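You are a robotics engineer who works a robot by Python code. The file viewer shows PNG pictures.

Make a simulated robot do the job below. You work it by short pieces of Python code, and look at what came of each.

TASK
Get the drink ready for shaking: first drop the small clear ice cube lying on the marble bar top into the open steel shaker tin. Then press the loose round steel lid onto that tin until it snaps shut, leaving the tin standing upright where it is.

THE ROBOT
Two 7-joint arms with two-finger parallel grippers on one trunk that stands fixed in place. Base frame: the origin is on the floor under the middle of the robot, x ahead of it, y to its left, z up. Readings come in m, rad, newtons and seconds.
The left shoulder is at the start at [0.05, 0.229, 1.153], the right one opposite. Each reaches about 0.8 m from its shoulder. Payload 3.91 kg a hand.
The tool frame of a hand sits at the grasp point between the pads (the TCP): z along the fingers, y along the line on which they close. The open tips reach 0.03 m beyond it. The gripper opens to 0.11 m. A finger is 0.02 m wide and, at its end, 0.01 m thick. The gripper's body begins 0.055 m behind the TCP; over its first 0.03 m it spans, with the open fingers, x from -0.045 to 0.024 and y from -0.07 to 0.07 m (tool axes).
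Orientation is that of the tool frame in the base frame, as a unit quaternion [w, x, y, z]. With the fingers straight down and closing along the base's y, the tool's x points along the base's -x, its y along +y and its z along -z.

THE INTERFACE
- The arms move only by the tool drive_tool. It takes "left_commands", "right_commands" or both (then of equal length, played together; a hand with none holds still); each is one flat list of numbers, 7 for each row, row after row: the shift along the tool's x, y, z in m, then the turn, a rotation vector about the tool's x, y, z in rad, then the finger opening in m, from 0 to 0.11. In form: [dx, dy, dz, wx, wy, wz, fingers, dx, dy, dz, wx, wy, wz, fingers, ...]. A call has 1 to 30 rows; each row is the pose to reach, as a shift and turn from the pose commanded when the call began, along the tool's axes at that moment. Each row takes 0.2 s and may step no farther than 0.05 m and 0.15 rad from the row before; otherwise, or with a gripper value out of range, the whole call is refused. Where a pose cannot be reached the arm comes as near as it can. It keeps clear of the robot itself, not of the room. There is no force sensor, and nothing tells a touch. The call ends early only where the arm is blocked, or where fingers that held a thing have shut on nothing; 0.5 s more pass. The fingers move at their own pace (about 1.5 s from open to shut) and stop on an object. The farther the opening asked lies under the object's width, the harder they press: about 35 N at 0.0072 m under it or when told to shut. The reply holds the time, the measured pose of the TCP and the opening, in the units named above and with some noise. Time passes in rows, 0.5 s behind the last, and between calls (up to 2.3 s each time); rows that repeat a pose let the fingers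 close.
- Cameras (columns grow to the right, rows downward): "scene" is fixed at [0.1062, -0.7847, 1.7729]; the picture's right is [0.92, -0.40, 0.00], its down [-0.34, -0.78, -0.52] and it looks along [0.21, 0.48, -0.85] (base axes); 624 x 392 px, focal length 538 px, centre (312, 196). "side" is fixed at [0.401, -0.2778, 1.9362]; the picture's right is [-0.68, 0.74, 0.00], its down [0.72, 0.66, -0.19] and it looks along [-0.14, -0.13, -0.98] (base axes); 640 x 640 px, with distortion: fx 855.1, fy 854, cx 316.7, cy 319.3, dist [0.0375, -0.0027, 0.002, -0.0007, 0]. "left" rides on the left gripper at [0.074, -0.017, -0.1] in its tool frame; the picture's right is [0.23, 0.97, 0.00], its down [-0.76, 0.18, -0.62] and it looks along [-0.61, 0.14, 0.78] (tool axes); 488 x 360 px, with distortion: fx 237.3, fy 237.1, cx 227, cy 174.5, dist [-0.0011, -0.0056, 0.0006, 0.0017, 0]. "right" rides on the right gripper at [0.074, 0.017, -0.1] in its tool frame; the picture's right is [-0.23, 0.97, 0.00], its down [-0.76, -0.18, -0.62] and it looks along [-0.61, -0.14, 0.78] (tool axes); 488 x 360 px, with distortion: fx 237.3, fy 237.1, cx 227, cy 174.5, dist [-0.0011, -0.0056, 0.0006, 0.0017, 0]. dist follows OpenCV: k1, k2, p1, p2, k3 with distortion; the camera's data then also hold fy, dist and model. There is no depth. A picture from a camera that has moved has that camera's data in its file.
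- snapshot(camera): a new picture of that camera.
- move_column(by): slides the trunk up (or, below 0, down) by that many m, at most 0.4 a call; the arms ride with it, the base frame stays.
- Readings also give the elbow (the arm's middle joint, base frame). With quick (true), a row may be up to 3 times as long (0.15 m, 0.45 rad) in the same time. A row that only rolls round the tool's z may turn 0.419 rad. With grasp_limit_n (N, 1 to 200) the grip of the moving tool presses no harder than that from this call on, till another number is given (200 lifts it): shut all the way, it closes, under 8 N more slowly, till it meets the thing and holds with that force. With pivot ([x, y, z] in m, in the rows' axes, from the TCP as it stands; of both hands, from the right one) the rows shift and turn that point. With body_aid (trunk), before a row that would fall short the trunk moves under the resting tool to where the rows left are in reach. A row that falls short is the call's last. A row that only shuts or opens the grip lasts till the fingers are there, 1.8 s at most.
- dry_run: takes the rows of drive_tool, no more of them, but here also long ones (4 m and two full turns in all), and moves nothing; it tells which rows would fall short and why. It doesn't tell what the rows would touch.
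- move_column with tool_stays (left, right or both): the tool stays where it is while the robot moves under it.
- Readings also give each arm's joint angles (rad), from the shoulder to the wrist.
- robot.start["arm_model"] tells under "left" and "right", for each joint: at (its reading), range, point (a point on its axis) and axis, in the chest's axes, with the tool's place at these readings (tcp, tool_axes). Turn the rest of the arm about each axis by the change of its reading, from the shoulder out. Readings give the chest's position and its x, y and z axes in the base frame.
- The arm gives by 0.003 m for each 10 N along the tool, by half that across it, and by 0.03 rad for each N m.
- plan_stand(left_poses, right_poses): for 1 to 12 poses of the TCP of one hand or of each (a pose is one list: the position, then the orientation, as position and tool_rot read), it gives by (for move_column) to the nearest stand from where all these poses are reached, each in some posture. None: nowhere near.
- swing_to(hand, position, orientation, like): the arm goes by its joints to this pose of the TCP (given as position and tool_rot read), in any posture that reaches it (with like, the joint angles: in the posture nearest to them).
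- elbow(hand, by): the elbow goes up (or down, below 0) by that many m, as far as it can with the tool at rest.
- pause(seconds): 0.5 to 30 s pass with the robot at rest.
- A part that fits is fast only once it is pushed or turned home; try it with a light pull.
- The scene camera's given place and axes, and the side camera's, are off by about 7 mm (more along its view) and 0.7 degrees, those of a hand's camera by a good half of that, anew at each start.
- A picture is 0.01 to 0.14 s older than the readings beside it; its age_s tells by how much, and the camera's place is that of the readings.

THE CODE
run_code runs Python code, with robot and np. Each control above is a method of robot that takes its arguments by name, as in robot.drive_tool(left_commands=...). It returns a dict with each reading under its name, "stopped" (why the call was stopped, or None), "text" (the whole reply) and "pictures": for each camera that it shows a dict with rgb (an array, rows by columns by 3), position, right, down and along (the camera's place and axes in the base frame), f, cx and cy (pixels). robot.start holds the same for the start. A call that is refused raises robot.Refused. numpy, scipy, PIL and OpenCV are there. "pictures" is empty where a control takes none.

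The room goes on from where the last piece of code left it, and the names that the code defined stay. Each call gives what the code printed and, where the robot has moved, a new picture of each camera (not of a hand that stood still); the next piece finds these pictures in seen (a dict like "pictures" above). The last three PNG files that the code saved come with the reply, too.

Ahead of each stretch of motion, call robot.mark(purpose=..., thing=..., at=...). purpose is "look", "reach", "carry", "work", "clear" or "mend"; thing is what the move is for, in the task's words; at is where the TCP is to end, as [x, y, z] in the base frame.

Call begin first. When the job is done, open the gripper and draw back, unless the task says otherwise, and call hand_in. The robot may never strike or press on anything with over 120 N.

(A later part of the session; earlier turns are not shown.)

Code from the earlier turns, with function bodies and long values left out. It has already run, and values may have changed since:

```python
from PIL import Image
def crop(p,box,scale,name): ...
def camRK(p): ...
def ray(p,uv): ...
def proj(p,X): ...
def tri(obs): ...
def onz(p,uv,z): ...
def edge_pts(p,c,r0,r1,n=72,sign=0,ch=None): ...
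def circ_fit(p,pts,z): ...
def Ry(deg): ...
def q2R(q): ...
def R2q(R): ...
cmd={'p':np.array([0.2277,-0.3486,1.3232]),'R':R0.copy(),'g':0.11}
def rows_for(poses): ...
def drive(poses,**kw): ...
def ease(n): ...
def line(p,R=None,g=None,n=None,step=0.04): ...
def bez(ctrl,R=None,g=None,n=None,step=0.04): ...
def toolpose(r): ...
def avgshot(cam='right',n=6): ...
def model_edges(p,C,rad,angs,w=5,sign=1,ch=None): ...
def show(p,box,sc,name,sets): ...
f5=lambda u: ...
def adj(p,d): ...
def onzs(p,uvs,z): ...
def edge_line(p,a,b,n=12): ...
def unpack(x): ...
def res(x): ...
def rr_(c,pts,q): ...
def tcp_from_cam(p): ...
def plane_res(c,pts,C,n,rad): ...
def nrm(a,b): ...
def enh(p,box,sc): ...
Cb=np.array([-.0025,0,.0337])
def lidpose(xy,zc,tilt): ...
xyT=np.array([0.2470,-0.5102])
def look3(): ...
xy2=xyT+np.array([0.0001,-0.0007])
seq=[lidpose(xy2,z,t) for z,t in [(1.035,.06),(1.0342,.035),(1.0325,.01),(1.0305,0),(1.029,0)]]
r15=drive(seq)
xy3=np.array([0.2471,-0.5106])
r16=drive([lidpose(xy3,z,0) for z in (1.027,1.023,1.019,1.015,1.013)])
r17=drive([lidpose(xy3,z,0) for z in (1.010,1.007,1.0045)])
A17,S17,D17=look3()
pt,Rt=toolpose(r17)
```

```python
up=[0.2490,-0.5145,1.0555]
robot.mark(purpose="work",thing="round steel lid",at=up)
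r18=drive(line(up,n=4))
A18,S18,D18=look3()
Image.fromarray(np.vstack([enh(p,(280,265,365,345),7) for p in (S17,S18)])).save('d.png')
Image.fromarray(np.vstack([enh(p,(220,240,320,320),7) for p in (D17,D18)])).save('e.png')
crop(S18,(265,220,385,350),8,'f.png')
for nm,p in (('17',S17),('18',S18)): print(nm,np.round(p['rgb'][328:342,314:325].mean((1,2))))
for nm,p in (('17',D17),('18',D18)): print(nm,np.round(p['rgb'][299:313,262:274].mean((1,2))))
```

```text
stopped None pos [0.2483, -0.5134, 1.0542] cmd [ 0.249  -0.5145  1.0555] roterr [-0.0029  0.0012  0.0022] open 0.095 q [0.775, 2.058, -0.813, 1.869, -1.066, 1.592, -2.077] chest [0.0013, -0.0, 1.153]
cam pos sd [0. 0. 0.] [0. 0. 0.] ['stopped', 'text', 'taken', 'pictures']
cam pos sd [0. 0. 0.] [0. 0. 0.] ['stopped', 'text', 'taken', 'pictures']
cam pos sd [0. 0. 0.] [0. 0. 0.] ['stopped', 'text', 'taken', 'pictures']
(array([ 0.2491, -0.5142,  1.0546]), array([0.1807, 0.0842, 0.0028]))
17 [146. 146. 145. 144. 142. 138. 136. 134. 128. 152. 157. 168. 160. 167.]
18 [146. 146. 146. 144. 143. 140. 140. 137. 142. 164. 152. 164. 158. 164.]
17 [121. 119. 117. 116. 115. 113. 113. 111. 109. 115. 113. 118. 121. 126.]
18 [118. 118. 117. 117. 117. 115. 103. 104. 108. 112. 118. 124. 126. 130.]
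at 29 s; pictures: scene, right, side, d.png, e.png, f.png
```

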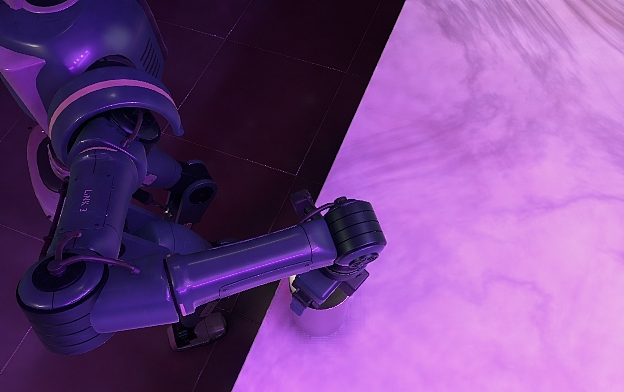

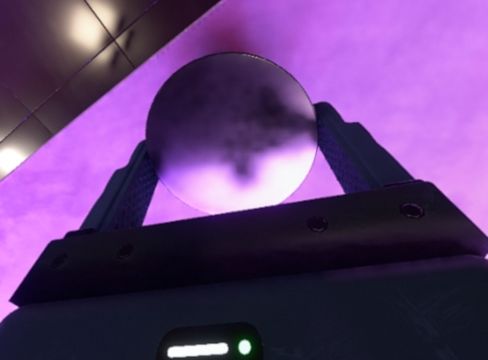

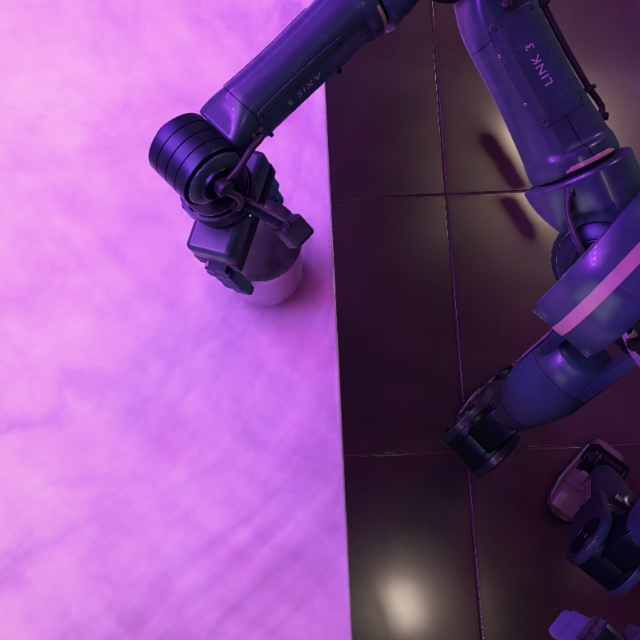

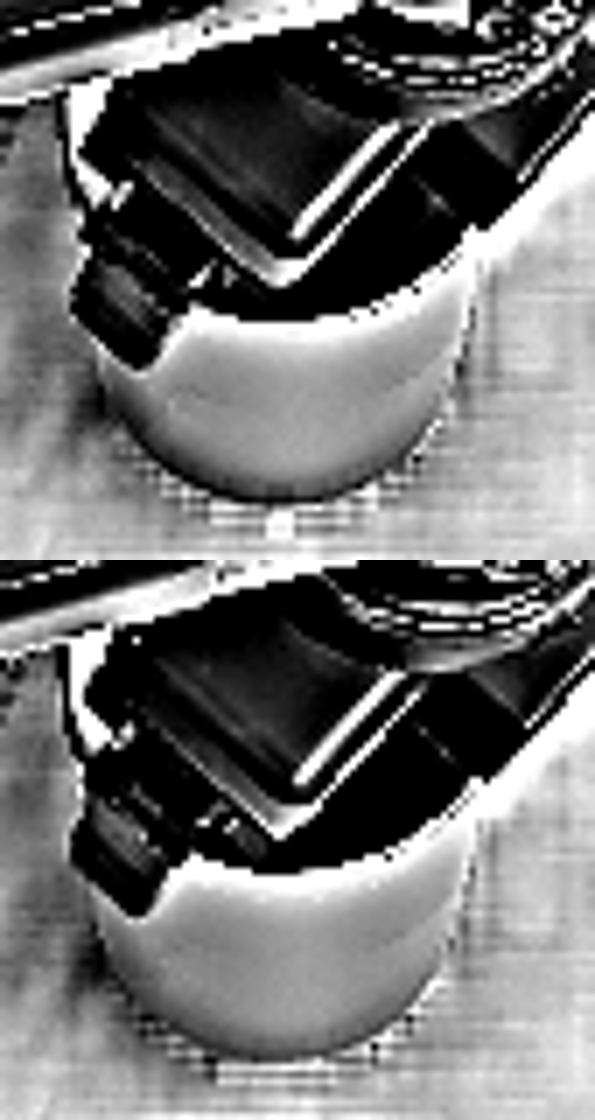

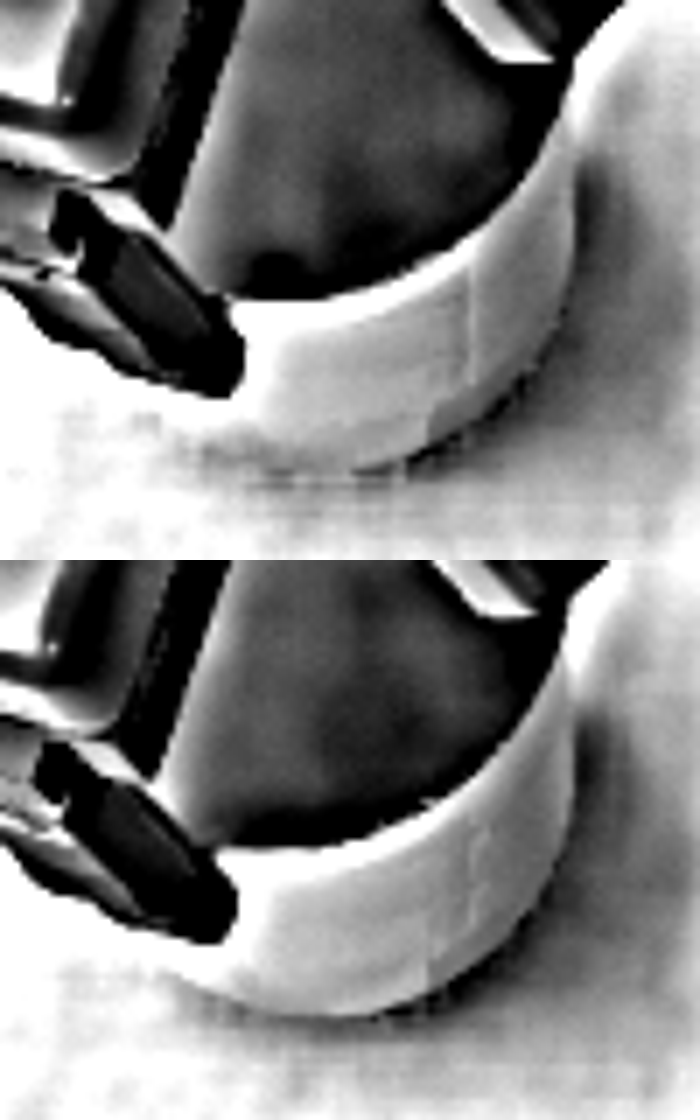

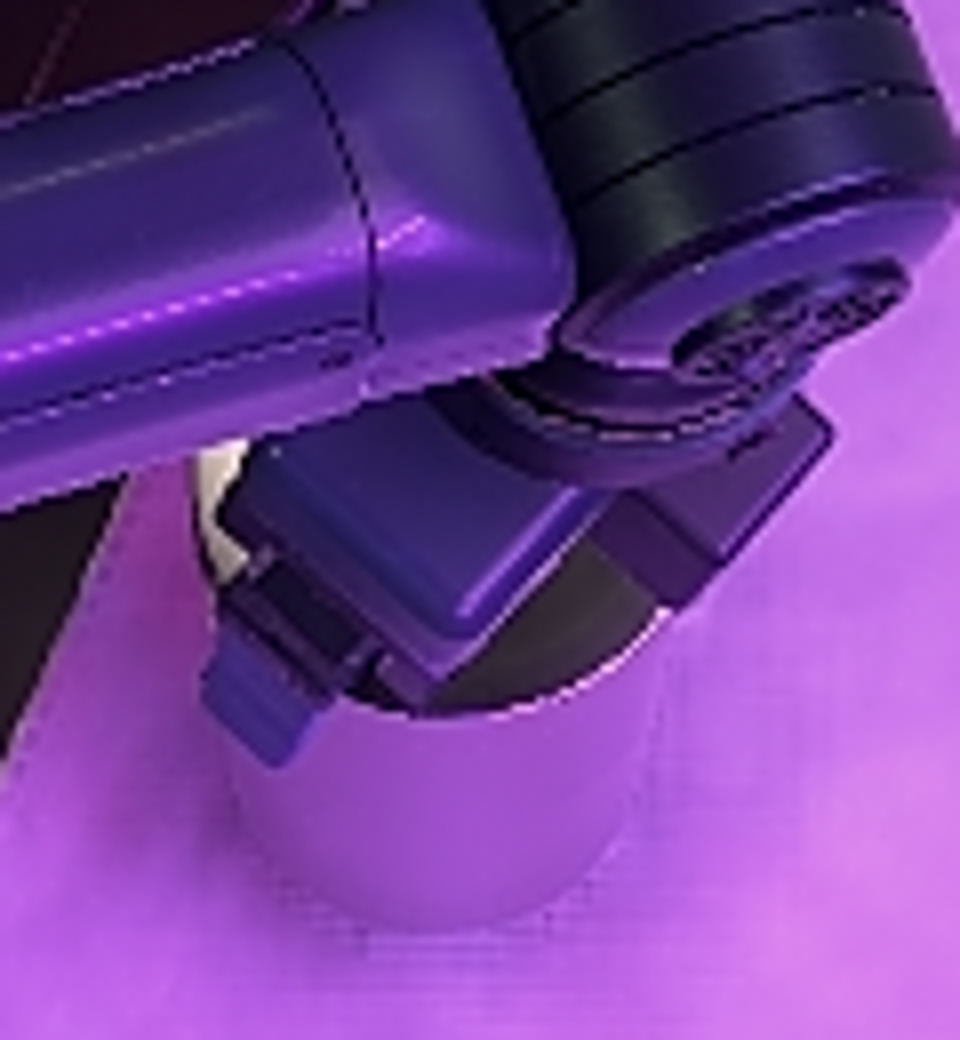

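```python
dn=[0.2490,-0.5143,1.0465]
robot.mark(purpose="carry",thing="steel shaker tin",at=dn)
r19=drive(line(dn,n=4))
end=[0.245,-0.49,1.19]
robot.mark(purpose="clear",thing="round steel lid",at=end)
r20=drive([(cmd['p'],cmd['R'],0.11)])
r21=drive(bez([[0.249,-0.5143,1.13],end],Ry(-65),n=8))
A21,S21,D21=look3()
for nm,p in (('17',S17),('21',S21)): print(nm,np.round(p['rgb'][328:342,314:325].mean((1,2))))
for nm,p in (('17',D17),('21',D21)): print(nm,np.round(p['rgb'][299:313,262:274].mean((1,2))))
```

```text
stopped None pos [0.248, -0.513, 1.0468] cmd [ 0.249  -0.5143  1.0465] roterr [-0.0011  0.      0.0037] open 0.095 q [0.777, 2.056, -0.836, 1.88, -1.073, 1.567, -2.079] chest [0.001, 0.0002, 1.1531]
stopped None pos [0.2487, -0.5139, 1.0468] cmd [ 0.249  -0.5143  1.0465] roterr [-0.0011  0.      0.0037] open 0.1099 q [0.777, 2.056, -0.838, 1.878, -1.073, 1.566, -2.08] chest [0.0012, 0.0002, 1.1531]
stopped None pos [0.2449, -0.49, 1.1878] cmd [ 0.245 -0.49   1.19 ] roterr [-0.0034  0.0021  0.0012] open 0.1099 q [0.66, 2.22, -0.363, 1.866, -0.969, 1.77, -1.981] chest [0.0011, 0.0003, 1.1533]
cam pos sd [0. 0. 0.] [0. 0. 0.] ['stopped', 'text', 'taken', 'pictures']
cam pos sd [0. 0. 0.] [0. 0. 0.] ['stopped', 'text', 'taken', 'pictures']
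cam pos sd [0. 0. 0.] [0. 0. 0.] ['stopped', 'text', 'taken', 'pictures']
(array([ 0.2444, -0.4905,  1.1895]), array([-0.0025,  0.0007,  0.0019]))
17 [146. 146. 145. 144. 142. 138. 136. 134. 128. 152. 157. 168. 160. 167.]
21 [147. 146. 146. 145. 143. 141. 137. 136. 131. 141. 170. 176. 166. 174.]
17 [121. 119. 117. 116. 115. 113. 113. 111. 109. 115. 113. 118. 121. 126.]
21 [120. 119. 117. 116. 114. 113. 112. 109. 107. 114. 113. 119. 124. 128.]
at 33 s; pictures: scene, right, side, a.png, b.png, c.png
```

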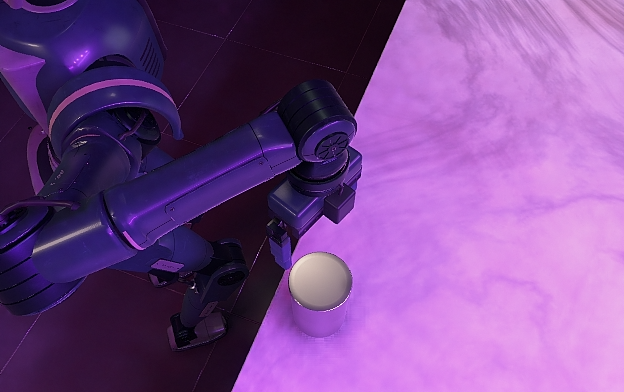

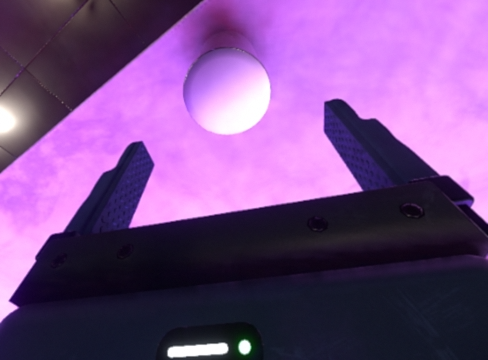

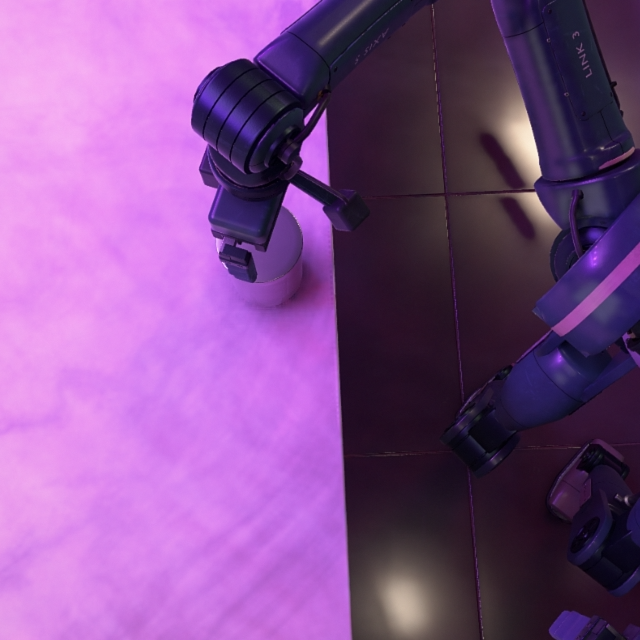

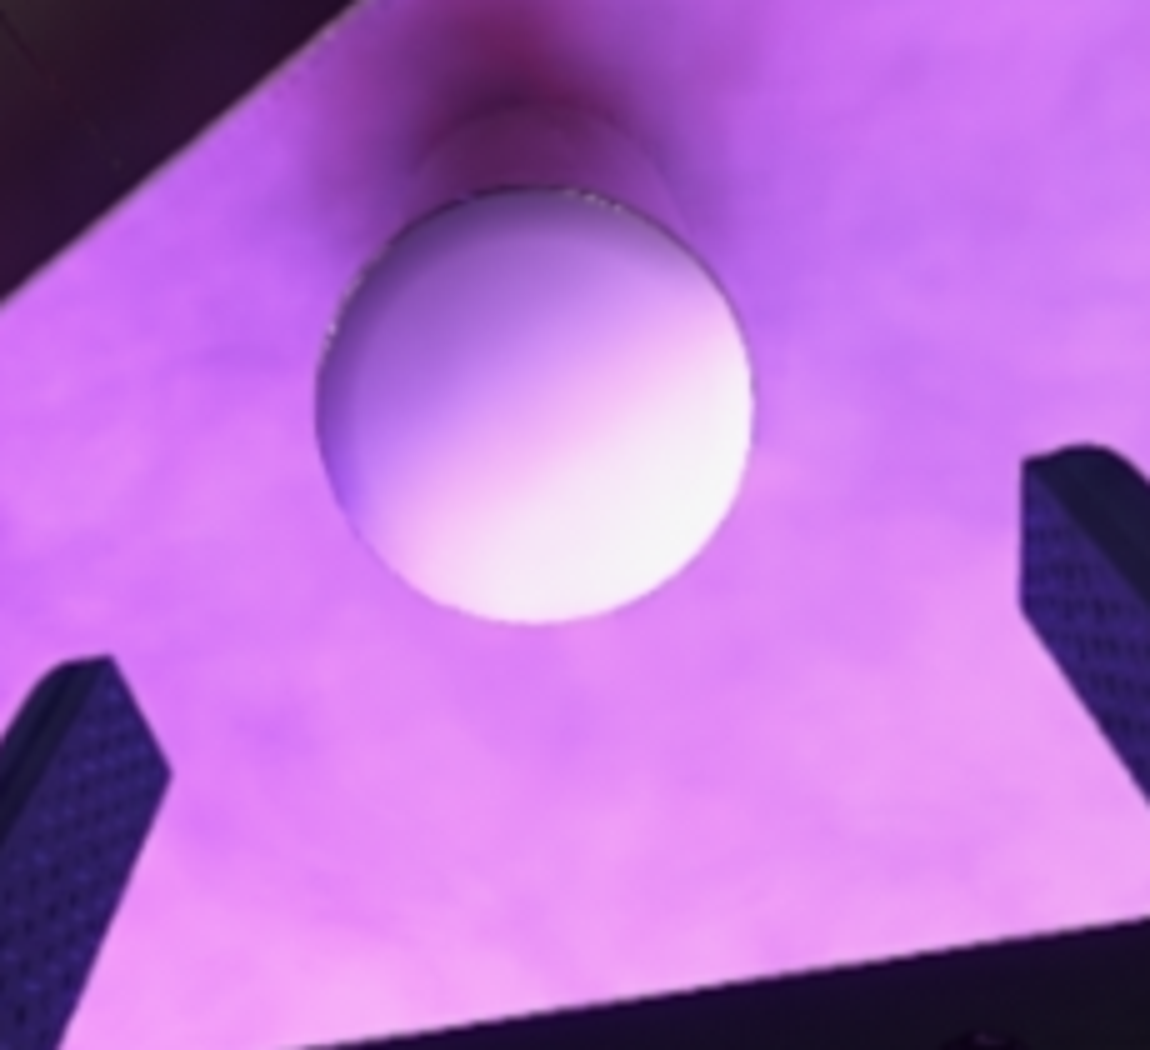

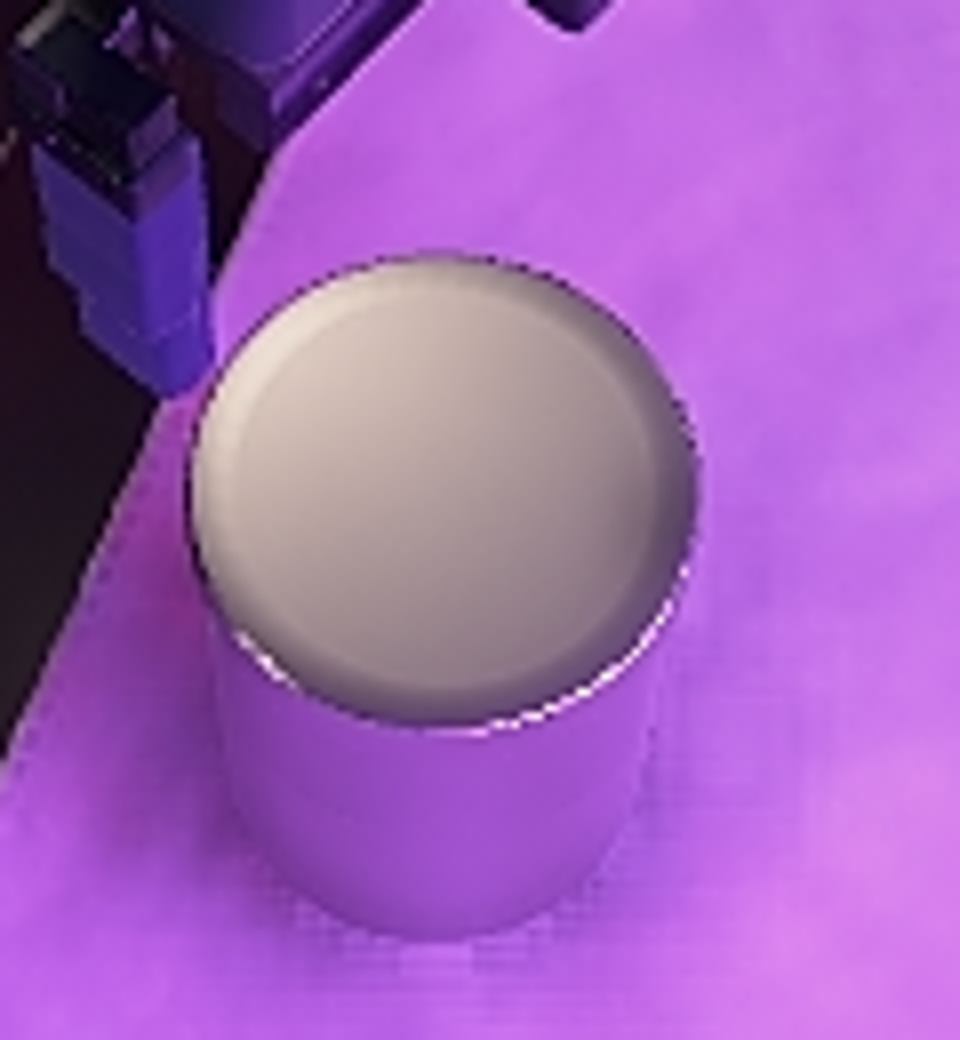

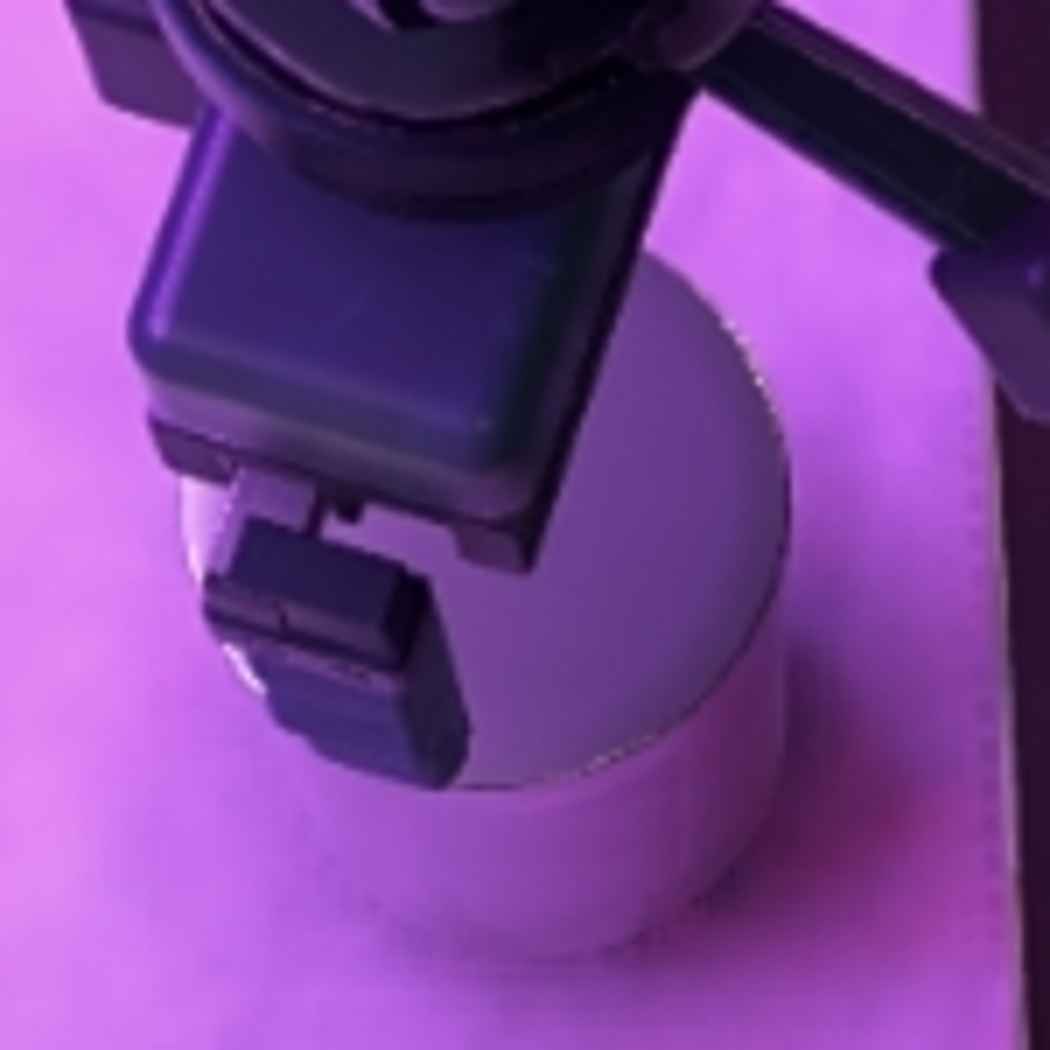

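Request:
hand_in()

```text
Handed in.
```

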